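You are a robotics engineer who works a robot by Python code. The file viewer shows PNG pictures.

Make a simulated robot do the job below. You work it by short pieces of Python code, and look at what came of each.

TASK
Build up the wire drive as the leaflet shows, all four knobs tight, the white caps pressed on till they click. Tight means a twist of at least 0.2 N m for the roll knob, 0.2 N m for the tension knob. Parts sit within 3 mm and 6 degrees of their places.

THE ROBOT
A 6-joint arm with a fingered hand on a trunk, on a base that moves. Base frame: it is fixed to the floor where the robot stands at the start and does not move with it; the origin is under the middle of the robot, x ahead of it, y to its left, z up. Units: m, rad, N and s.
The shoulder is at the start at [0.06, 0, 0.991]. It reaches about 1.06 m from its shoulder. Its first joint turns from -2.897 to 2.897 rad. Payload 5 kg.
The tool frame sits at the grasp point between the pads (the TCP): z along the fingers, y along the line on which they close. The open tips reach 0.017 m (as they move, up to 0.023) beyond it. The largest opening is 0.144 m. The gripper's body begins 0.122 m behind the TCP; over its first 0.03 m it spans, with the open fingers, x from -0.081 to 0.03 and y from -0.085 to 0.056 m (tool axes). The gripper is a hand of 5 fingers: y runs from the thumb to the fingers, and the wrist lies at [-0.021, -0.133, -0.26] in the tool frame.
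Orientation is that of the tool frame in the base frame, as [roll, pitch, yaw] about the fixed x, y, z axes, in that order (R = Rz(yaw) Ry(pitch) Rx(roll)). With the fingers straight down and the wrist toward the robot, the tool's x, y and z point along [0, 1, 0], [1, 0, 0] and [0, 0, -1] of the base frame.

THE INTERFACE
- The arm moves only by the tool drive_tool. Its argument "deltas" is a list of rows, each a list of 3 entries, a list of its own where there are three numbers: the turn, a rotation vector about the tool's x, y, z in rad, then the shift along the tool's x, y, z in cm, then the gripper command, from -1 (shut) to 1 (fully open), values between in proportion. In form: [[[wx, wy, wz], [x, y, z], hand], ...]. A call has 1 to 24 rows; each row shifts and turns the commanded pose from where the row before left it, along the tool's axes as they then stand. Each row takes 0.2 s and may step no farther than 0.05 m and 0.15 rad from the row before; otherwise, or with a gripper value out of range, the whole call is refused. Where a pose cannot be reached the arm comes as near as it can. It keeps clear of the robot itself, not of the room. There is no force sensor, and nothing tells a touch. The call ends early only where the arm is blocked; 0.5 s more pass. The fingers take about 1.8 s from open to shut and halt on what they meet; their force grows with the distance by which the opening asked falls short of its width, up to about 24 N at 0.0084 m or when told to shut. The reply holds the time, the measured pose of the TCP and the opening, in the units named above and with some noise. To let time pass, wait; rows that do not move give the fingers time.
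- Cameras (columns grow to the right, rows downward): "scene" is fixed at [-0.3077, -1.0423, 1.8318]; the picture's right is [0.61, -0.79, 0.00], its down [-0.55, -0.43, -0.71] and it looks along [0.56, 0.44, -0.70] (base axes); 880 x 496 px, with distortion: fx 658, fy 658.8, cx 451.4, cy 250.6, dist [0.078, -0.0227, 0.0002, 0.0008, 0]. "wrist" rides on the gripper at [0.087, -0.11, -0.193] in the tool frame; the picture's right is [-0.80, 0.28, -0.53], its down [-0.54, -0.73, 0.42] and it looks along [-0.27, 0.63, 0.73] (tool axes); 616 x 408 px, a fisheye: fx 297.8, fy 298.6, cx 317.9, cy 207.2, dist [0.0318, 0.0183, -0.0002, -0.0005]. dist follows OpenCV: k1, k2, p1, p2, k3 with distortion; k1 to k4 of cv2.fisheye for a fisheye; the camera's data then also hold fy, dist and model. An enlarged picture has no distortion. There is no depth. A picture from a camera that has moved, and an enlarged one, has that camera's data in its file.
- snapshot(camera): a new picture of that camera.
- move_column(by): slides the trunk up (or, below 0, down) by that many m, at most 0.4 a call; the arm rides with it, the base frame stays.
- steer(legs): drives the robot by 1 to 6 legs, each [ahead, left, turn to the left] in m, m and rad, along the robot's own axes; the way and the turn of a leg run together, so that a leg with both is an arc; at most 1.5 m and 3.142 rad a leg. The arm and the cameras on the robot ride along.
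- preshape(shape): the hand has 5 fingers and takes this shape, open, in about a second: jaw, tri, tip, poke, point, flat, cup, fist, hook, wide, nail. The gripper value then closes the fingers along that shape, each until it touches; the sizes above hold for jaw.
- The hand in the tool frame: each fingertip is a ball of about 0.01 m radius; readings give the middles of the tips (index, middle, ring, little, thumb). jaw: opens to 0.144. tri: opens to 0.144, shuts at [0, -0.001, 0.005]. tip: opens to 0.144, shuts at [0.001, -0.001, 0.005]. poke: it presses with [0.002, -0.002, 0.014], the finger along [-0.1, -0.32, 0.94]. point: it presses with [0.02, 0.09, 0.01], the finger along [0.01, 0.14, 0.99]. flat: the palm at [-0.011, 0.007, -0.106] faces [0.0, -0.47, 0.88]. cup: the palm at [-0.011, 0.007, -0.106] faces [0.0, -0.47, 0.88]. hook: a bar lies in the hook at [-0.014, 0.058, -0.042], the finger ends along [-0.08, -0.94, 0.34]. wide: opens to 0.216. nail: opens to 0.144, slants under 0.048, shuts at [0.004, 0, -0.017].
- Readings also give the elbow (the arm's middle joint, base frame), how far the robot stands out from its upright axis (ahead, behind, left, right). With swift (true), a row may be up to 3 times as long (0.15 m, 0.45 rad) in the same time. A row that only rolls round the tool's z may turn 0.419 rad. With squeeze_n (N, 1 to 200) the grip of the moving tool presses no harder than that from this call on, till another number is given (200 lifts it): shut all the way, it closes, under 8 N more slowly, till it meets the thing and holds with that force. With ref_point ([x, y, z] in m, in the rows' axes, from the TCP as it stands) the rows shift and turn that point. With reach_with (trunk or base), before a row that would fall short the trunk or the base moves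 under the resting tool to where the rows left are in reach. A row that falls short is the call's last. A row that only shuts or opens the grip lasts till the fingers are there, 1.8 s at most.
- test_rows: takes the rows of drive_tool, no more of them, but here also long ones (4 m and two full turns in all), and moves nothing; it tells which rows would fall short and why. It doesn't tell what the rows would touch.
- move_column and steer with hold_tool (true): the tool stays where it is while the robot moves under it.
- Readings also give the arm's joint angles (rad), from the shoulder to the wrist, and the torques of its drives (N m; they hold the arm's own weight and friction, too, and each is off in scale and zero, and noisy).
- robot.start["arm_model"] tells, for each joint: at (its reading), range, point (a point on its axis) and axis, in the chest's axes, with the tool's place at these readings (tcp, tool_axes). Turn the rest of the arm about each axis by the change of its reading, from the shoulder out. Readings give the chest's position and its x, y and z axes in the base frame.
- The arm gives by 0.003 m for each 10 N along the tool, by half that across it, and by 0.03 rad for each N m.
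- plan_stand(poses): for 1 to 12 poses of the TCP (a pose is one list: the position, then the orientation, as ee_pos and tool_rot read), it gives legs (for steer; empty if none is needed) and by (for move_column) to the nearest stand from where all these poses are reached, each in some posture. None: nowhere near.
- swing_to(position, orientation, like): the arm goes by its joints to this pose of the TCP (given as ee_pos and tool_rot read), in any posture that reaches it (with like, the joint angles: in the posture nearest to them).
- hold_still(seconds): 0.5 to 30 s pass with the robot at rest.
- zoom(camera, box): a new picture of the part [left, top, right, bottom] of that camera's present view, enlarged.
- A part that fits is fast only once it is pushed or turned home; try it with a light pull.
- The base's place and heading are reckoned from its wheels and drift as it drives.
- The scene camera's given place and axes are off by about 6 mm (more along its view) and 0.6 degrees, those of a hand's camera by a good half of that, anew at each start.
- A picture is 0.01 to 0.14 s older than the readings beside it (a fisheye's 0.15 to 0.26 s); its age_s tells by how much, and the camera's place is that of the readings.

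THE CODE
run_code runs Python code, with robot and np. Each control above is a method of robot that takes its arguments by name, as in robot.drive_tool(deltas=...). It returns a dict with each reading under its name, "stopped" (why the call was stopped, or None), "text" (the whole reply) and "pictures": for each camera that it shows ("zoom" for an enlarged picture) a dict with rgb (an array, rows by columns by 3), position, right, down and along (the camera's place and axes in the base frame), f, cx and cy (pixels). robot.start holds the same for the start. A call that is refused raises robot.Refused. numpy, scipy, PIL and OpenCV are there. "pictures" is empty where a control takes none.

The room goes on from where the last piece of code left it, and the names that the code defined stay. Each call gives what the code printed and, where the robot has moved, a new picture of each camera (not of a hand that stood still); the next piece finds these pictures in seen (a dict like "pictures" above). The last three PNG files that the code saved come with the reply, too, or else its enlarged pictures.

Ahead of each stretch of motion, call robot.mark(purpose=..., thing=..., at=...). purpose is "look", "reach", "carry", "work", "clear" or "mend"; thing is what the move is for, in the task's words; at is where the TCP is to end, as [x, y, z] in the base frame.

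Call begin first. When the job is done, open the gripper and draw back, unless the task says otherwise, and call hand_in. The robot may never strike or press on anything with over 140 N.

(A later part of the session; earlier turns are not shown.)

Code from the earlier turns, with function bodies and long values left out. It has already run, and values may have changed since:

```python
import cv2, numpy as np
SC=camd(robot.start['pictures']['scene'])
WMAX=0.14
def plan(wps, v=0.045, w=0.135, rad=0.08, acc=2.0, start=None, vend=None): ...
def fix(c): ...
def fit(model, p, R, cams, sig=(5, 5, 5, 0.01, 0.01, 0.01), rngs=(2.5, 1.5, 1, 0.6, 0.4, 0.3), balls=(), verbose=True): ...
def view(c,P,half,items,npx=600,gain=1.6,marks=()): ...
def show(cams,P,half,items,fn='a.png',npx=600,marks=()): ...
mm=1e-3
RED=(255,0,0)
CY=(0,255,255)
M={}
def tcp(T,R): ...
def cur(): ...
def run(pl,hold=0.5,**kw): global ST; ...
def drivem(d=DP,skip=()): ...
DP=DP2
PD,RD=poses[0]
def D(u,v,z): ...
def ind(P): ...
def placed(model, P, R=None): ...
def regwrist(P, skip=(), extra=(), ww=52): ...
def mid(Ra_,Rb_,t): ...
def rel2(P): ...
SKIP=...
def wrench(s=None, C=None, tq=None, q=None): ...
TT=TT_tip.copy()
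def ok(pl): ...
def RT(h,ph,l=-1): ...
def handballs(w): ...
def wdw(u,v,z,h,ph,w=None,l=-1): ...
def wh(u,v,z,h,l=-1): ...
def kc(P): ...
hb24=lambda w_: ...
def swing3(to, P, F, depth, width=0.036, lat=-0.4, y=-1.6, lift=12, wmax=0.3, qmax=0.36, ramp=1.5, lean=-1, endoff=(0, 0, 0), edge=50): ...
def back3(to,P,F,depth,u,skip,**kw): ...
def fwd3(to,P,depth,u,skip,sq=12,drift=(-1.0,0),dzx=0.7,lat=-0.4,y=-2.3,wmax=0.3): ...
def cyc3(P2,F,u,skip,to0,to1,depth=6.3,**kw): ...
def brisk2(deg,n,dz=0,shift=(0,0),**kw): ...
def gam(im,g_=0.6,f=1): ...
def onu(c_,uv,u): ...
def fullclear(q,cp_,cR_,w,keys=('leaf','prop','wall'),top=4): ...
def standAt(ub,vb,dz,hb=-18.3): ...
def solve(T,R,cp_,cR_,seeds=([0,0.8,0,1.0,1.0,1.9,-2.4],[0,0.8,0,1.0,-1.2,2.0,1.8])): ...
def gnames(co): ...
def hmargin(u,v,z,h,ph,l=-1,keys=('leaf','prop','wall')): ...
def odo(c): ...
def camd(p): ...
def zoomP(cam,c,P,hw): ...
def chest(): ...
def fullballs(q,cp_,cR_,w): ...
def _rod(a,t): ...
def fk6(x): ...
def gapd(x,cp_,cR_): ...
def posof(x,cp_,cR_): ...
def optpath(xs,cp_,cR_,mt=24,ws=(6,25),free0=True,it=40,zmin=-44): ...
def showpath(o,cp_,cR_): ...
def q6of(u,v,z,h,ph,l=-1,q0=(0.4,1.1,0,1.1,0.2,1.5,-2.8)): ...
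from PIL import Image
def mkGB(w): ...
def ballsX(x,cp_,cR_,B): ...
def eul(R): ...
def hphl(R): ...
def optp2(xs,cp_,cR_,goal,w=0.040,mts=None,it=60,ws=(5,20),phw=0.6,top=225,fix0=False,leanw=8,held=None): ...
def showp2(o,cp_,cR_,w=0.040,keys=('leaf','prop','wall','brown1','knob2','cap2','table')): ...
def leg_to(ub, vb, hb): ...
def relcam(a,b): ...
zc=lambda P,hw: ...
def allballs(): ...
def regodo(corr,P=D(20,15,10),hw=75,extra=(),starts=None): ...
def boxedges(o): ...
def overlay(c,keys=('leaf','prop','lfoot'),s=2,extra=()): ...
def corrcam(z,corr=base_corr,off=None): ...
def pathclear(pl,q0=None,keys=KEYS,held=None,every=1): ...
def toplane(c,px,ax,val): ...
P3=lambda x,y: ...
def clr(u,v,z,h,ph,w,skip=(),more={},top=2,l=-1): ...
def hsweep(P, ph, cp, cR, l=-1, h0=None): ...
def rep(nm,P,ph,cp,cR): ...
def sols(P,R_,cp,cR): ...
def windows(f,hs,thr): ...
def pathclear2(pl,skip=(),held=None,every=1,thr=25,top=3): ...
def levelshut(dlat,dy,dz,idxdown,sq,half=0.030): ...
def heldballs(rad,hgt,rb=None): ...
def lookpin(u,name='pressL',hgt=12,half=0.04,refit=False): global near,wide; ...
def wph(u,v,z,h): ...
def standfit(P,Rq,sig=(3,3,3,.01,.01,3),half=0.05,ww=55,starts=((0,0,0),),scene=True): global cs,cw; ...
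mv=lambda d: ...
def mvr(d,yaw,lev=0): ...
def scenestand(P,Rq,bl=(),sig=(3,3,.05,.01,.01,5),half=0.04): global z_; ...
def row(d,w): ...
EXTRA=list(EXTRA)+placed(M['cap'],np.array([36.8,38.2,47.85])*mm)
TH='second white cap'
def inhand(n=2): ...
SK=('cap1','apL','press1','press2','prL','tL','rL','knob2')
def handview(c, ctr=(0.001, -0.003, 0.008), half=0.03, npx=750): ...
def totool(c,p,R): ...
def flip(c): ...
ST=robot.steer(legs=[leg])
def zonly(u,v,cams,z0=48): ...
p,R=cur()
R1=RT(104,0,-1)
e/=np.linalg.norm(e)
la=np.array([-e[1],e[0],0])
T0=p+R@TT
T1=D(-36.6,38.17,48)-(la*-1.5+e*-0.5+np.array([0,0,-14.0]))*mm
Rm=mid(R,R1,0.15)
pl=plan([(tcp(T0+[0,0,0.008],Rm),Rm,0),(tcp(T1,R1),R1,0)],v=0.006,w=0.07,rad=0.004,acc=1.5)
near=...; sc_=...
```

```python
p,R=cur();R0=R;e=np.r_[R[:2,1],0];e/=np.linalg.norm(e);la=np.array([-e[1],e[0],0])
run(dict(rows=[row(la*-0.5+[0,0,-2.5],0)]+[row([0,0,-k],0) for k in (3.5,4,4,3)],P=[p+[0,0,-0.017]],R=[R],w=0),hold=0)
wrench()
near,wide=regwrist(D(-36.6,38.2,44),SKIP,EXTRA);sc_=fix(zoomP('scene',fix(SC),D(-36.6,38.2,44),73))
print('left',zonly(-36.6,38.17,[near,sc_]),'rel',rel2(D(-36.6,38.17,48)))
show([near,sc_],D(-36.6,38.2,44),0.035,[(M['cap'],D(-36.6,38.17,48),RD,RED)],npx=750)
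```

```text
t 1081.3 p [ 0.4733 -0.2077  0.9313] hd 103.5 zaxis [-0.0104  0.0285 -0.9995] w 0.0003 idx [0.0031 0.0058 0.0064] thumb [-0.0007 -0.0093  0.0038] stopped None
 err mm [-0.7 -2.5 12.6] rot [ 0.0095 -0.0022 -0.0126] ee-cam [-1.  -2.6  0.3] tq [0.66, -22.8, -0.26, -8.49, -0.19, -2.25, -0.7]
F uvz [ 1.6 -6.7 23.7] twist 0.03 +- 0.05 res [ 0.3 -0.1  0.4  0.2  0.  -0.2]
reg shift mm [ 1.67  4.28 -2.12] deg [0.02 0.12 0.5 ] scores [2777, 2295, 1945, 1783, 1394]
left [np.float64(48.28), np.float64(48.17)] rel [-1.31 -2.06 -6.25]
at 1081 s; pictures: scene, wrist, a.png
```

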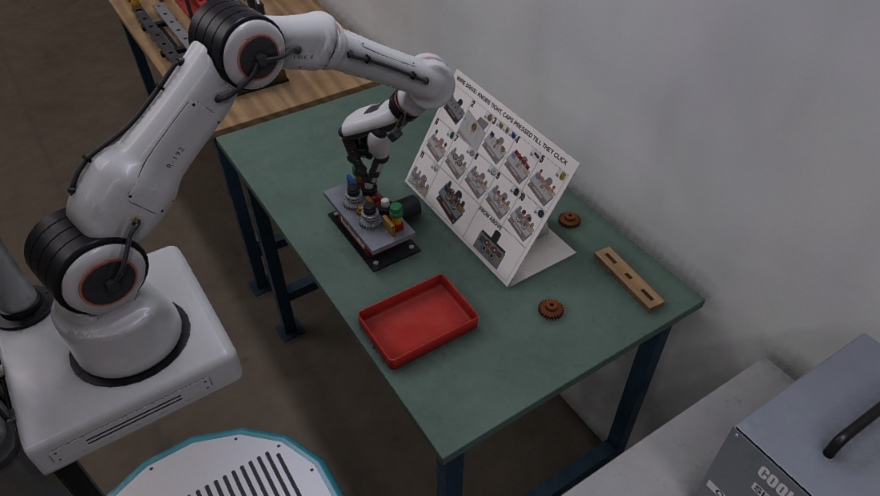

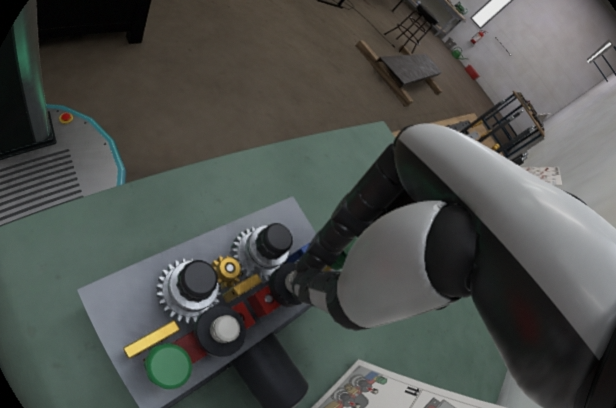

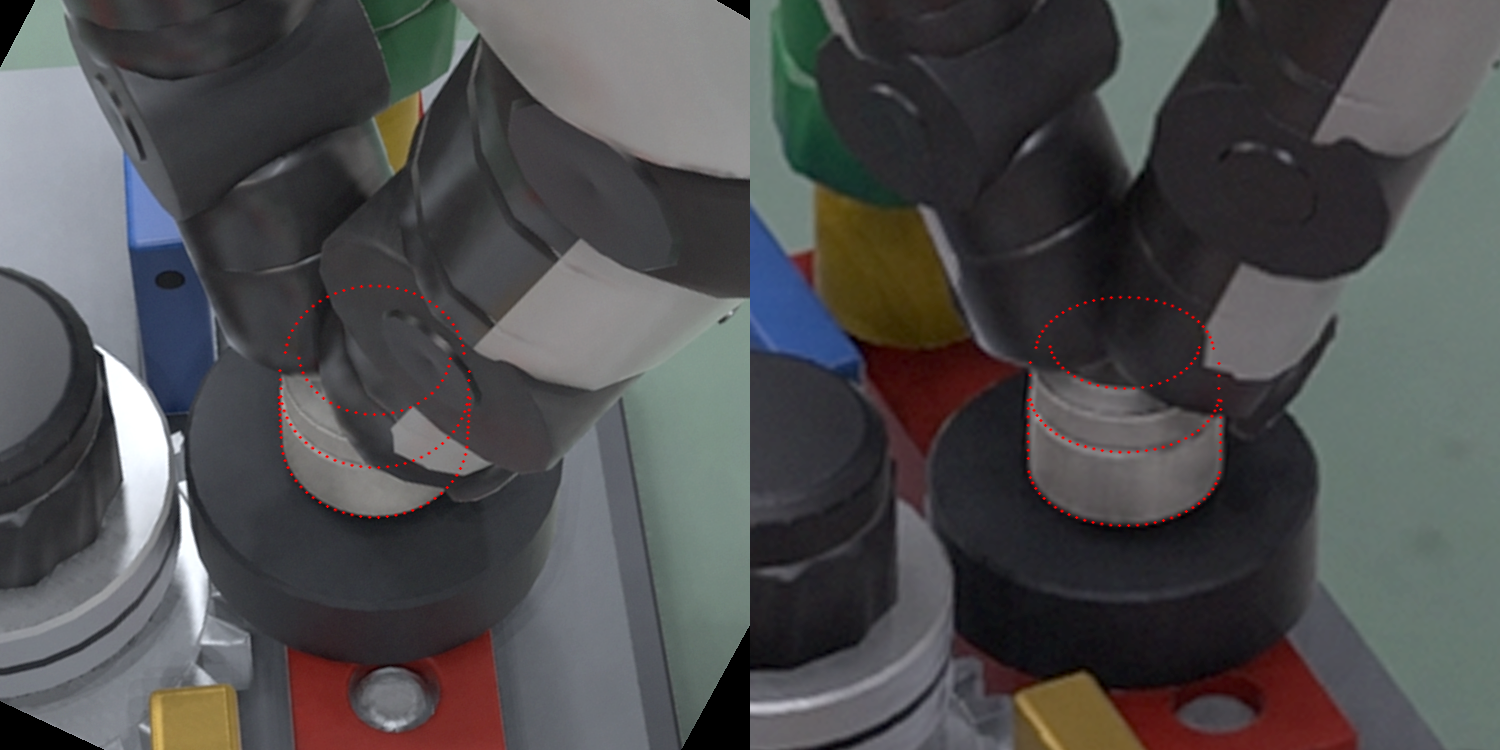

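```python
p,R=cur();R0=R;d=RD@np.array([0.3,-1.2,-3.0])
run(dict(rows=[row(d,0),row(d,0)],P=[p+2*d*mm],R=[R],w=0),hold=0)
wrench()
near,wide=regwrist(D(-36.6,38.2,44),SKIP,EXTRA);sc_=fix(zoomP('scene',fix(SC),D(-36.6,38.2,44),73))
print('left',zonly(-36.6,38.17,[near,sc_]),'right',zonly(36.8,38.2,[sc_]),'rel',rel2(D(-36.6,38.17,48)))
show([near,sc_],D(-36.6,38.2,44),0.035,[(M['cap'],D(-36.6,38.17,48),RD,RED)],npx=750)
```

```text
t 1082.2 p [ 0.4677 -0.2102  0.9295] hd 103.6 zaxis [-0.007   0.0237 -0.9997] w 0.0003 idx [0.0047 0.0054 0.0055] thumb [-0.0051 -0.0046  0.0019] stopped None
 err mm [-4.8 -6.9  6.3] rot [-0.0051 -0.0056 -0.008 ] ee-cam [-0.9 -2.3 -0.2] tq [-2.56, -16.72, -0.71, -6.4, 0.44, -2.52, -0.82]
F uvz [ 7.4 -6.  32.8] twist 0.07 +- 0.05 res [ 0.3  1.3 -0.8  0.   0.4 -0.1]
reg shift mm [-0.24  3.04 -2.63] deg [0.11 0.36 0.41] scores [2706, 2587, 1366, 1290, 1109]
left [np.float64(48.18), np.float64(48.17)] right [np.float64(48.02)] rel [-9.4  -0.16 -3.94]
at 1082 s; pictures: scene, wrist, a.png
```

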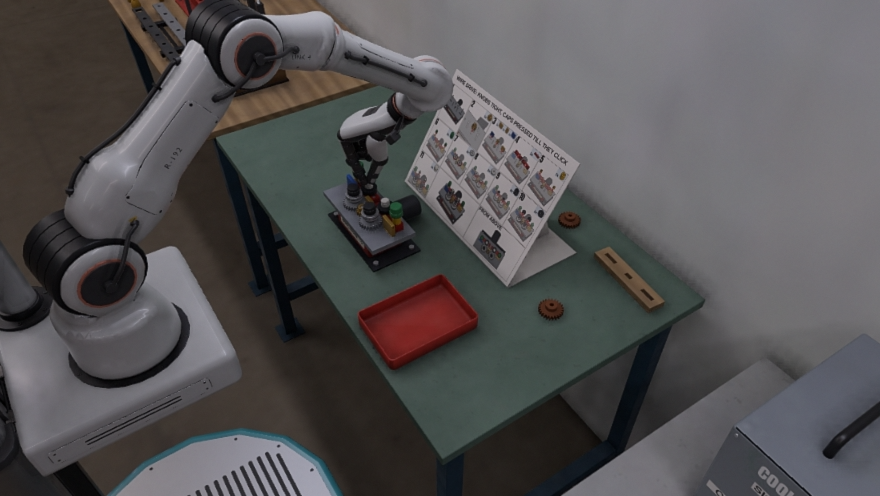

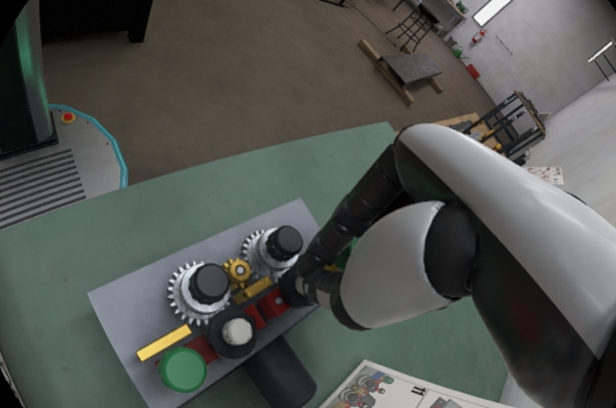

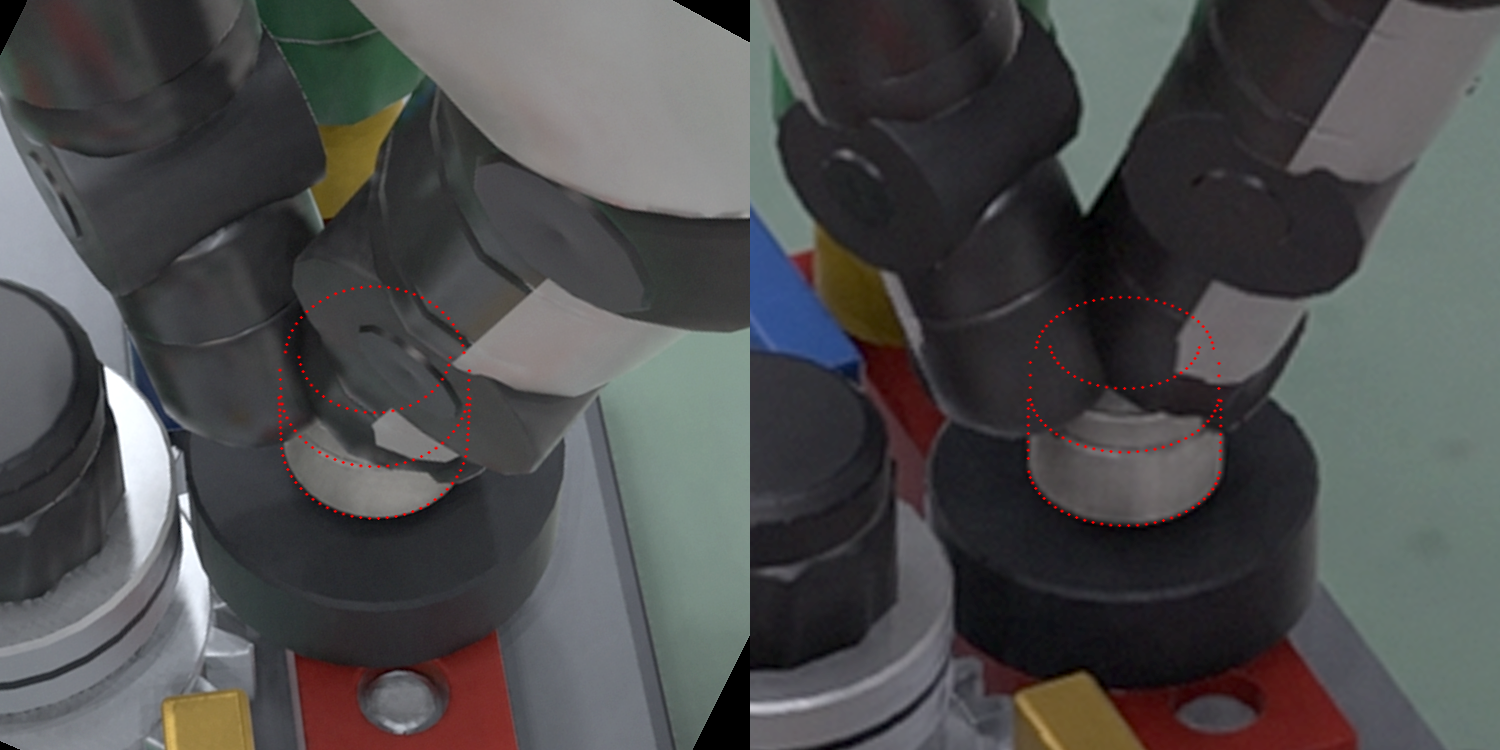

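```python
fin=wdw(-20,-20,235,92,3)
robot.mark(purpose='clear',thing=TH,at=[float(x) for x in fin[0]])
p,R=cur();R0=R
first=[row(RD@np.array([-0.3,1.2,7.0]),0),row(RD@np.array([-0.3,1.2,10.0]),0)]
pl=plan([(p+[0,0,0.05],R,0.0),(p+[0,0,0.09]+RD@np.array([0,-0.005,0]),R,0.04),(fin[0],fin[1],WMAX)],v=0.035,w=0.08,rad=0.04,acc=2)
print(ok(pl));pathclear2(pl,thr=40)
pl['rows']=first+pl['rows']
run(pl,hold=1.5)
p,R=cur();print(ind(p+R@TT),hphl(R));wrench()
```

```text
rows 8 ikerr 0.0000 maxdq 0.11 sv 0.098 q4 1.36..1.64 q [-0.18  0.35  0.    1.64  0.23  1.56 -2.46] leaf ('tip', np.float64(0.168))
every row is in reach
True
0 [-32.  30.  60.] [104.  -0.  -2.] [-0.21  0.81  1.37  0.19  1.55 -2.67] dq0.02  bkL:4idx apL:15thum kL:16idx
1 [-32.  30.  85.] [104.  -0.  -2.] [-0.21  0.78  1.36  0.17  1.6  -2.66] dq0.04  kL:24idx bkL:25inai apL:37thum
2 [-32.  28. 118.] [104.  -0.  -2.] [-0.21  0.73  1.36  0.14  1.65 -2.65] dq0.06  
3 [-30.  20. 149.] [104.  -0.  -2.] [-0.21  0.66  1.38  0.12  1.69 -2.64] dq0.06  
4 [-28.   8. 176.] [100.   1.  -1.] [-0.2   0.56  1.48  0.17  1.63 -2.58] dq0.10  
5 [-24.  -6. 206.] [96.  2. -1.] [-0.19  0.45  1.56  0.2   1.59 -2.52] dq0.11  
6 [-21. -16. 228.] [93.  3. -1.] [-0.18  0.37  1.62  0.22  1.57 -2.47] dq0.08  
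7 [-20. -20. 235.] [92.  3. -1.] [-0.18  0.35  1.64  0.23  1.56 -2.46] dq0.03  
t 1086.5 p [ 0.4183 -0.2036  1.1121] hd 91.7 zaxis [ 0.0552  0.0142 -0.9984] w 0.1341 idx [-0.0002  0.0784  0.0046] thumb [ 0.0002 -0.0828  0.0024] stopped None
 err mm [ 1.8 -0.3  2.1] rot [-0.0048 -0.0035 -0.0062] ee-cam [-0.3 -2.1  0.7] tq [0.04, -27.01, -0.22, -14.07, 1.88, 1.55, -0.03]
[-20.2446 -18.1565 237.0906] [91.6571  3.1894 -0.7198]
F uvz [-0.1  0.  -0. ] twist -0.04 +- 0.05 res [ 0.5 -0.1  0.5  0.4  0.1 -0.2]
at 1087 s; pictures: scene, wrist
```

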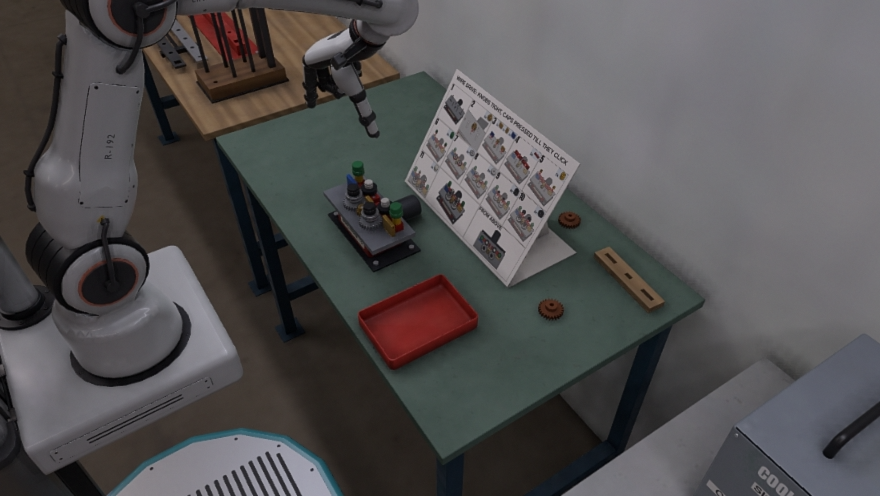

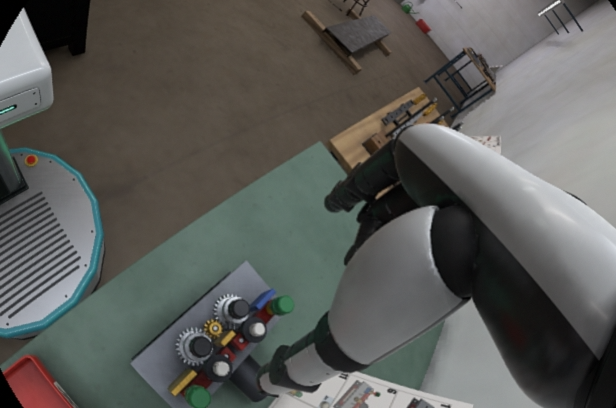

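```python
EXTRA=list(EXTRA)+placed(M['cap'],np.array([-36.6,38.17,48.1])*mm)
nw,ww_=regwrist(D(0,15,25),SKIP,EXTRA,ww=70);s2=fix(zoomP('scene',fix(SC),D(0,15,25),73))
for nm,u,v,z in (('cap',-36.6,38.17,48),('cap',36.8,38.2,48),('pressL',-36.6,38.17,31.8),('pressL',36.8,38.2,31.8)):
    a,b=fit(M[nm],D(u,v,z),RD,[nw,s2],sig=(1,1,2,2,2,.01),rngs=(1.5,0.9,0.6,0.4,0.3),verbose=False);print(nm,ind(a).round(2),(RD.T@b[:,2]).round(3))
print(list(M))
Image.fromarray(np.hstack([view(c_,D(0,15,22),0.115,[],1000,gain=1.5) for c_ in (nw,s2)])).save('fin1.png')
mdl=drivem(DP,SKIP)+list(EXTRA)
Image.fromarray(np.hstack([view(c_,D(0,15,22),0.115,[(mdl,PD,RD,CY)],1000,gain=1.5) for c_ in (nw,s2)])).save('fin2.png')
s_now=robot.snapshot(camera='scene')['pictures']['scene']['rgb'];s_0=robot.start['pictures']['scene']['rgb']
g=lambda im:cv2.cvtColor(np.array(im,np.uint8),cv2.COLOR_RGB2GRAY)
Image.fromarray(cv2.resize(np.vstack([np.array(s_0,np.uint8),np.dstack([g(s_0),g(s_now),g(s_now)])]),None,fx=1.6,fy=1.6,interpolation=cv2.INTER_CUBIC)).save('fin3.png')
```

```text
reg shift mm [ 3.94  3.7  -0.98] deg [-0.04  0.08  0.45] scores [4255, 3805, 3167, 2455, 2368]
cap [-36.48  38.2   48.16] [ 0.01  -0.007  1.   ]
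cap [37.06 38.28 48.1 ] [ 0.011 -0.001  1.   ]
pressL [-36.77  38.07  32.29] [ 0.005 -0.004  1.   ]
pressL [36.95 38.47 32.06] [0.012 0.002 1.   ]
['pinion', 'green', 'pinionT', 'g1', 'g2', 'g3', 'g3b', 'g2b', 'g1b', 'arm', 'sleeve', 'gearH', 'gear', 'gearF', 'roll', 'press', 'black', 'cap', 'pressL', 'pressS']
at 1094 s; pictures: fin1.png, fin2.png, fin3.png
```

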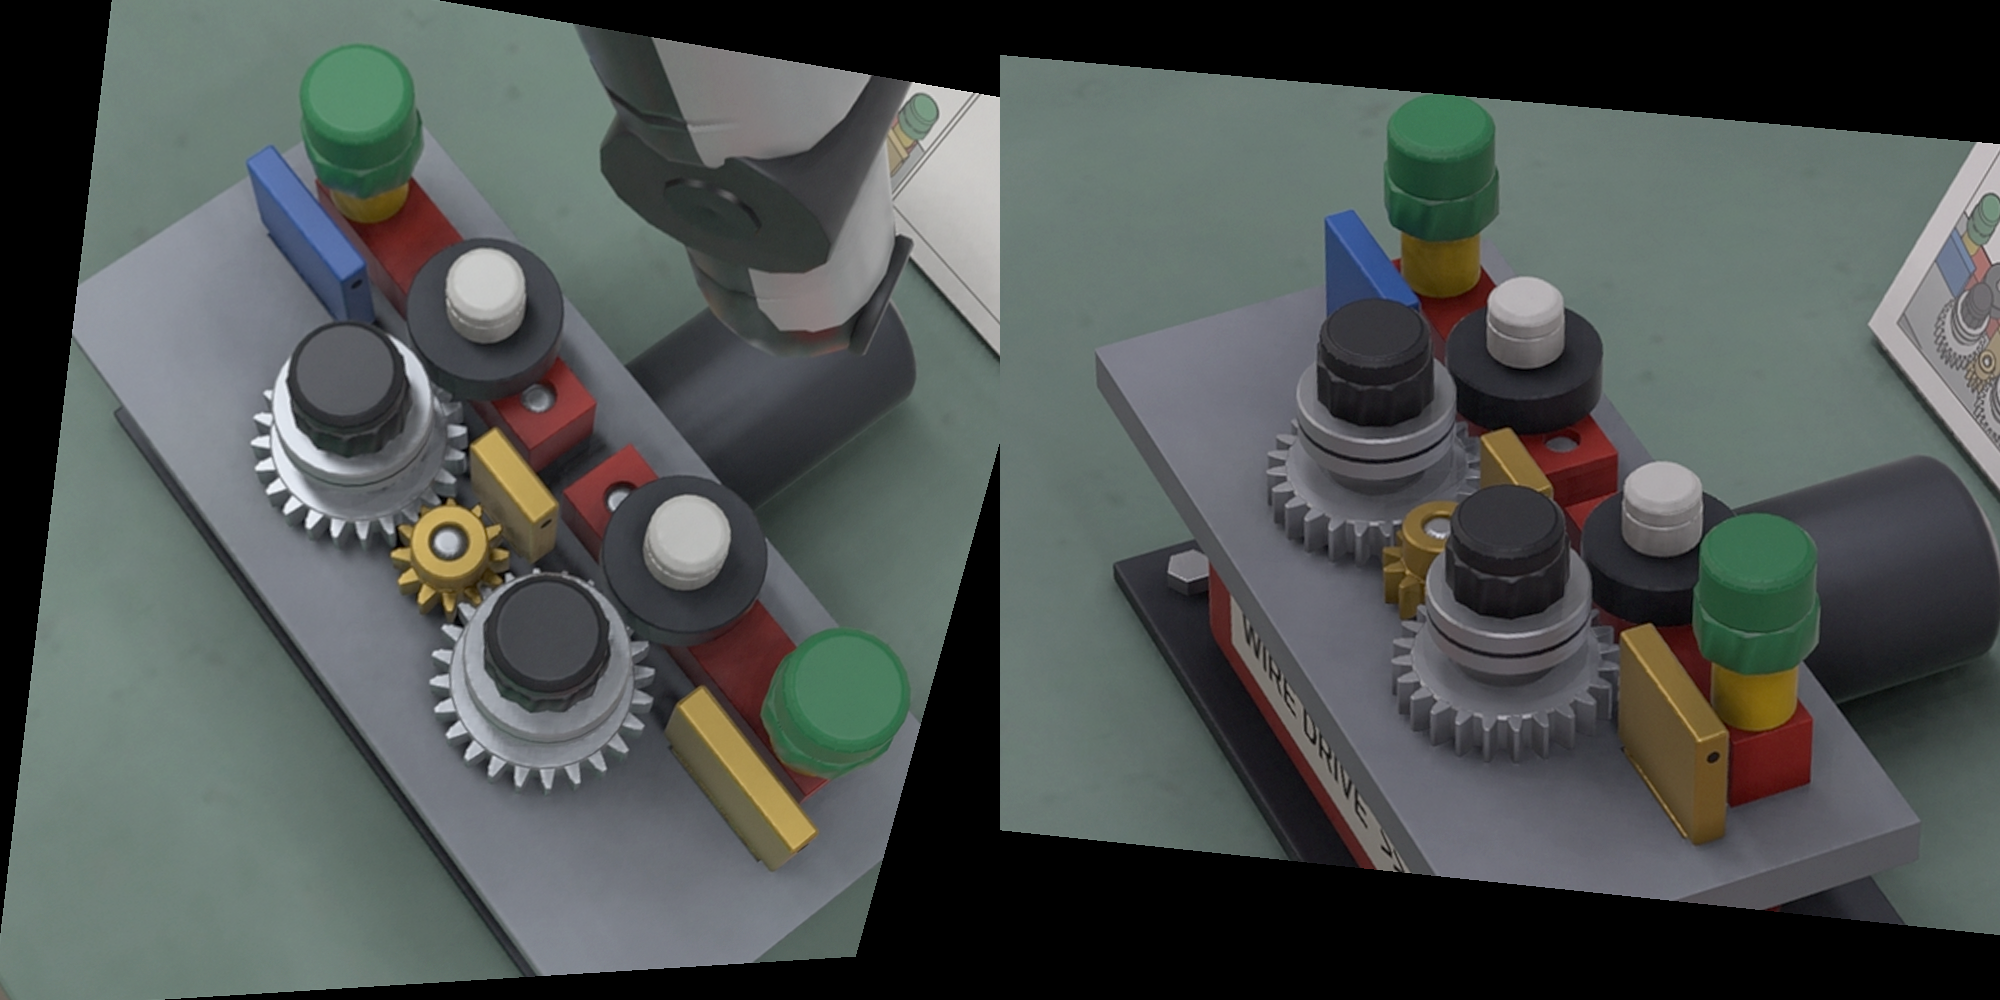

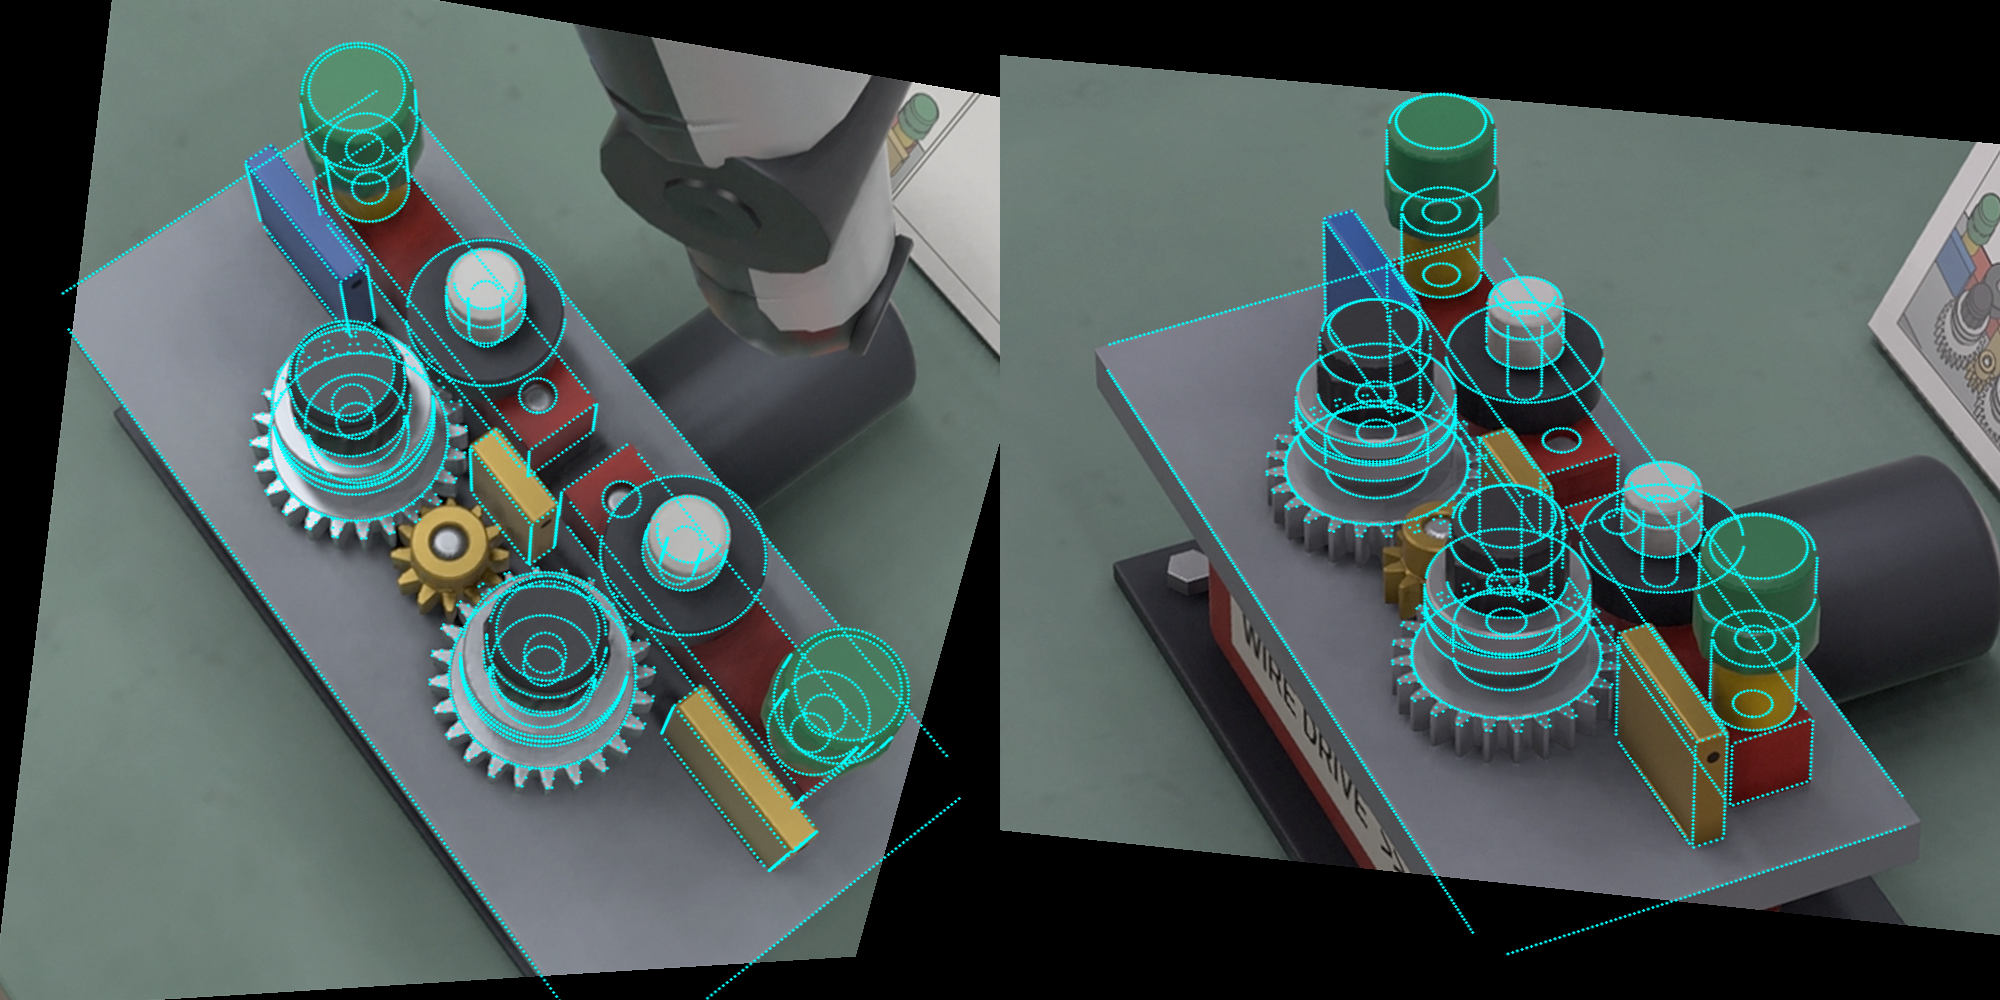

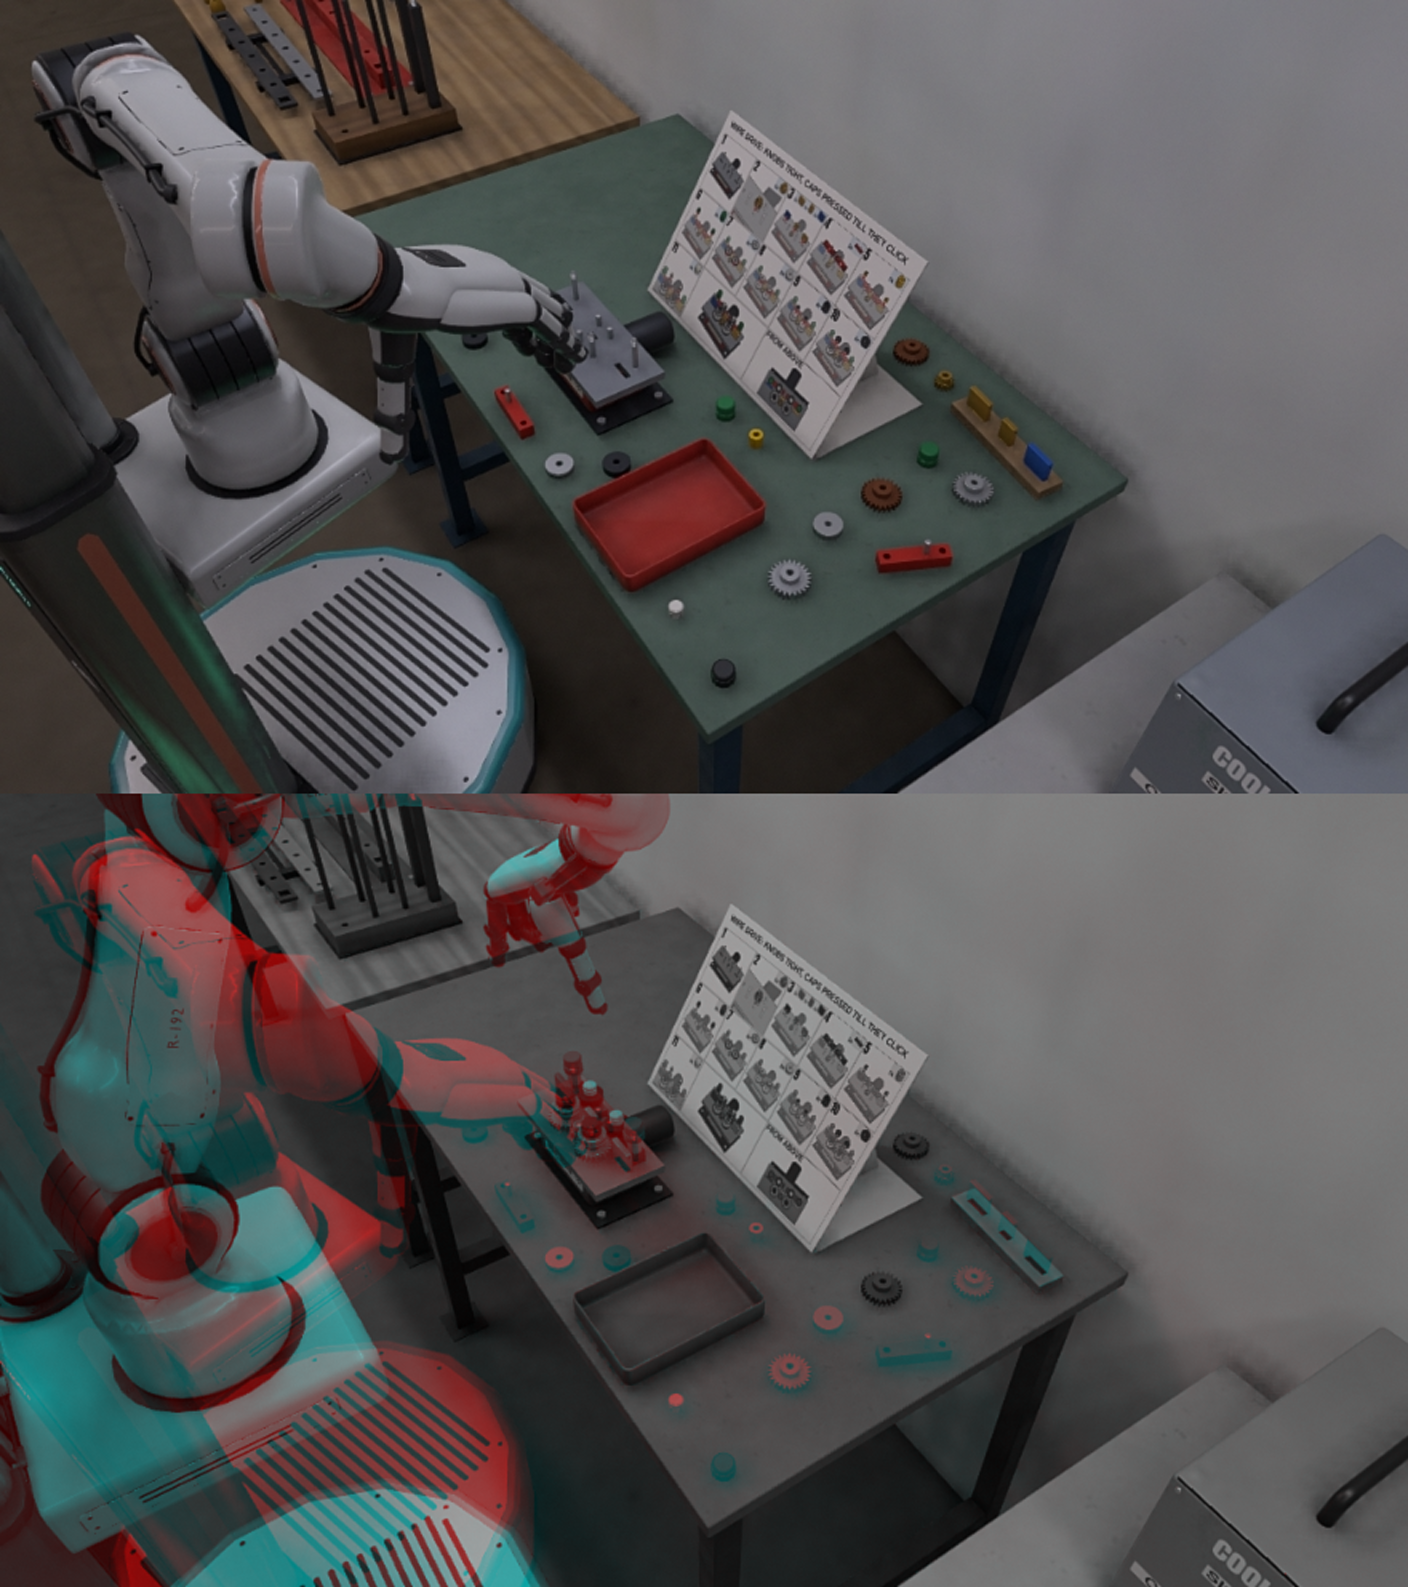

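```python
cr=lambda im:cv2.resize(np.array(im,np.uint8)[225:325,570:690],None,fx=6,fy=6,interpolation=cv2.INTER_CUBIC)
A_,B2_=cr(s_0),cr(s_now)
Image.fromarray(np.hstack([A_,B2_]).astype(float).__mul__(1.6).clip(0,255).astype(np.uint8)).save('hold.png')
```

```text
at 1094 s; pictures: hold.png
```

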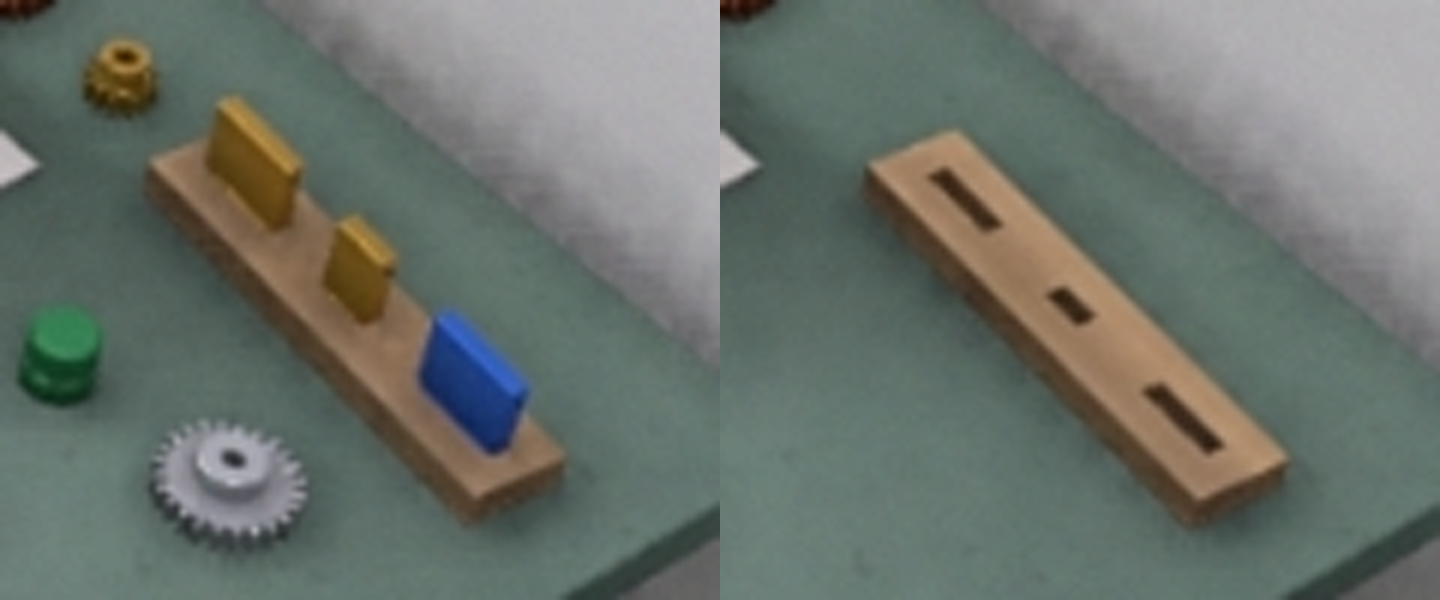

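Request:
hand_in()

```text
Handed in.
```

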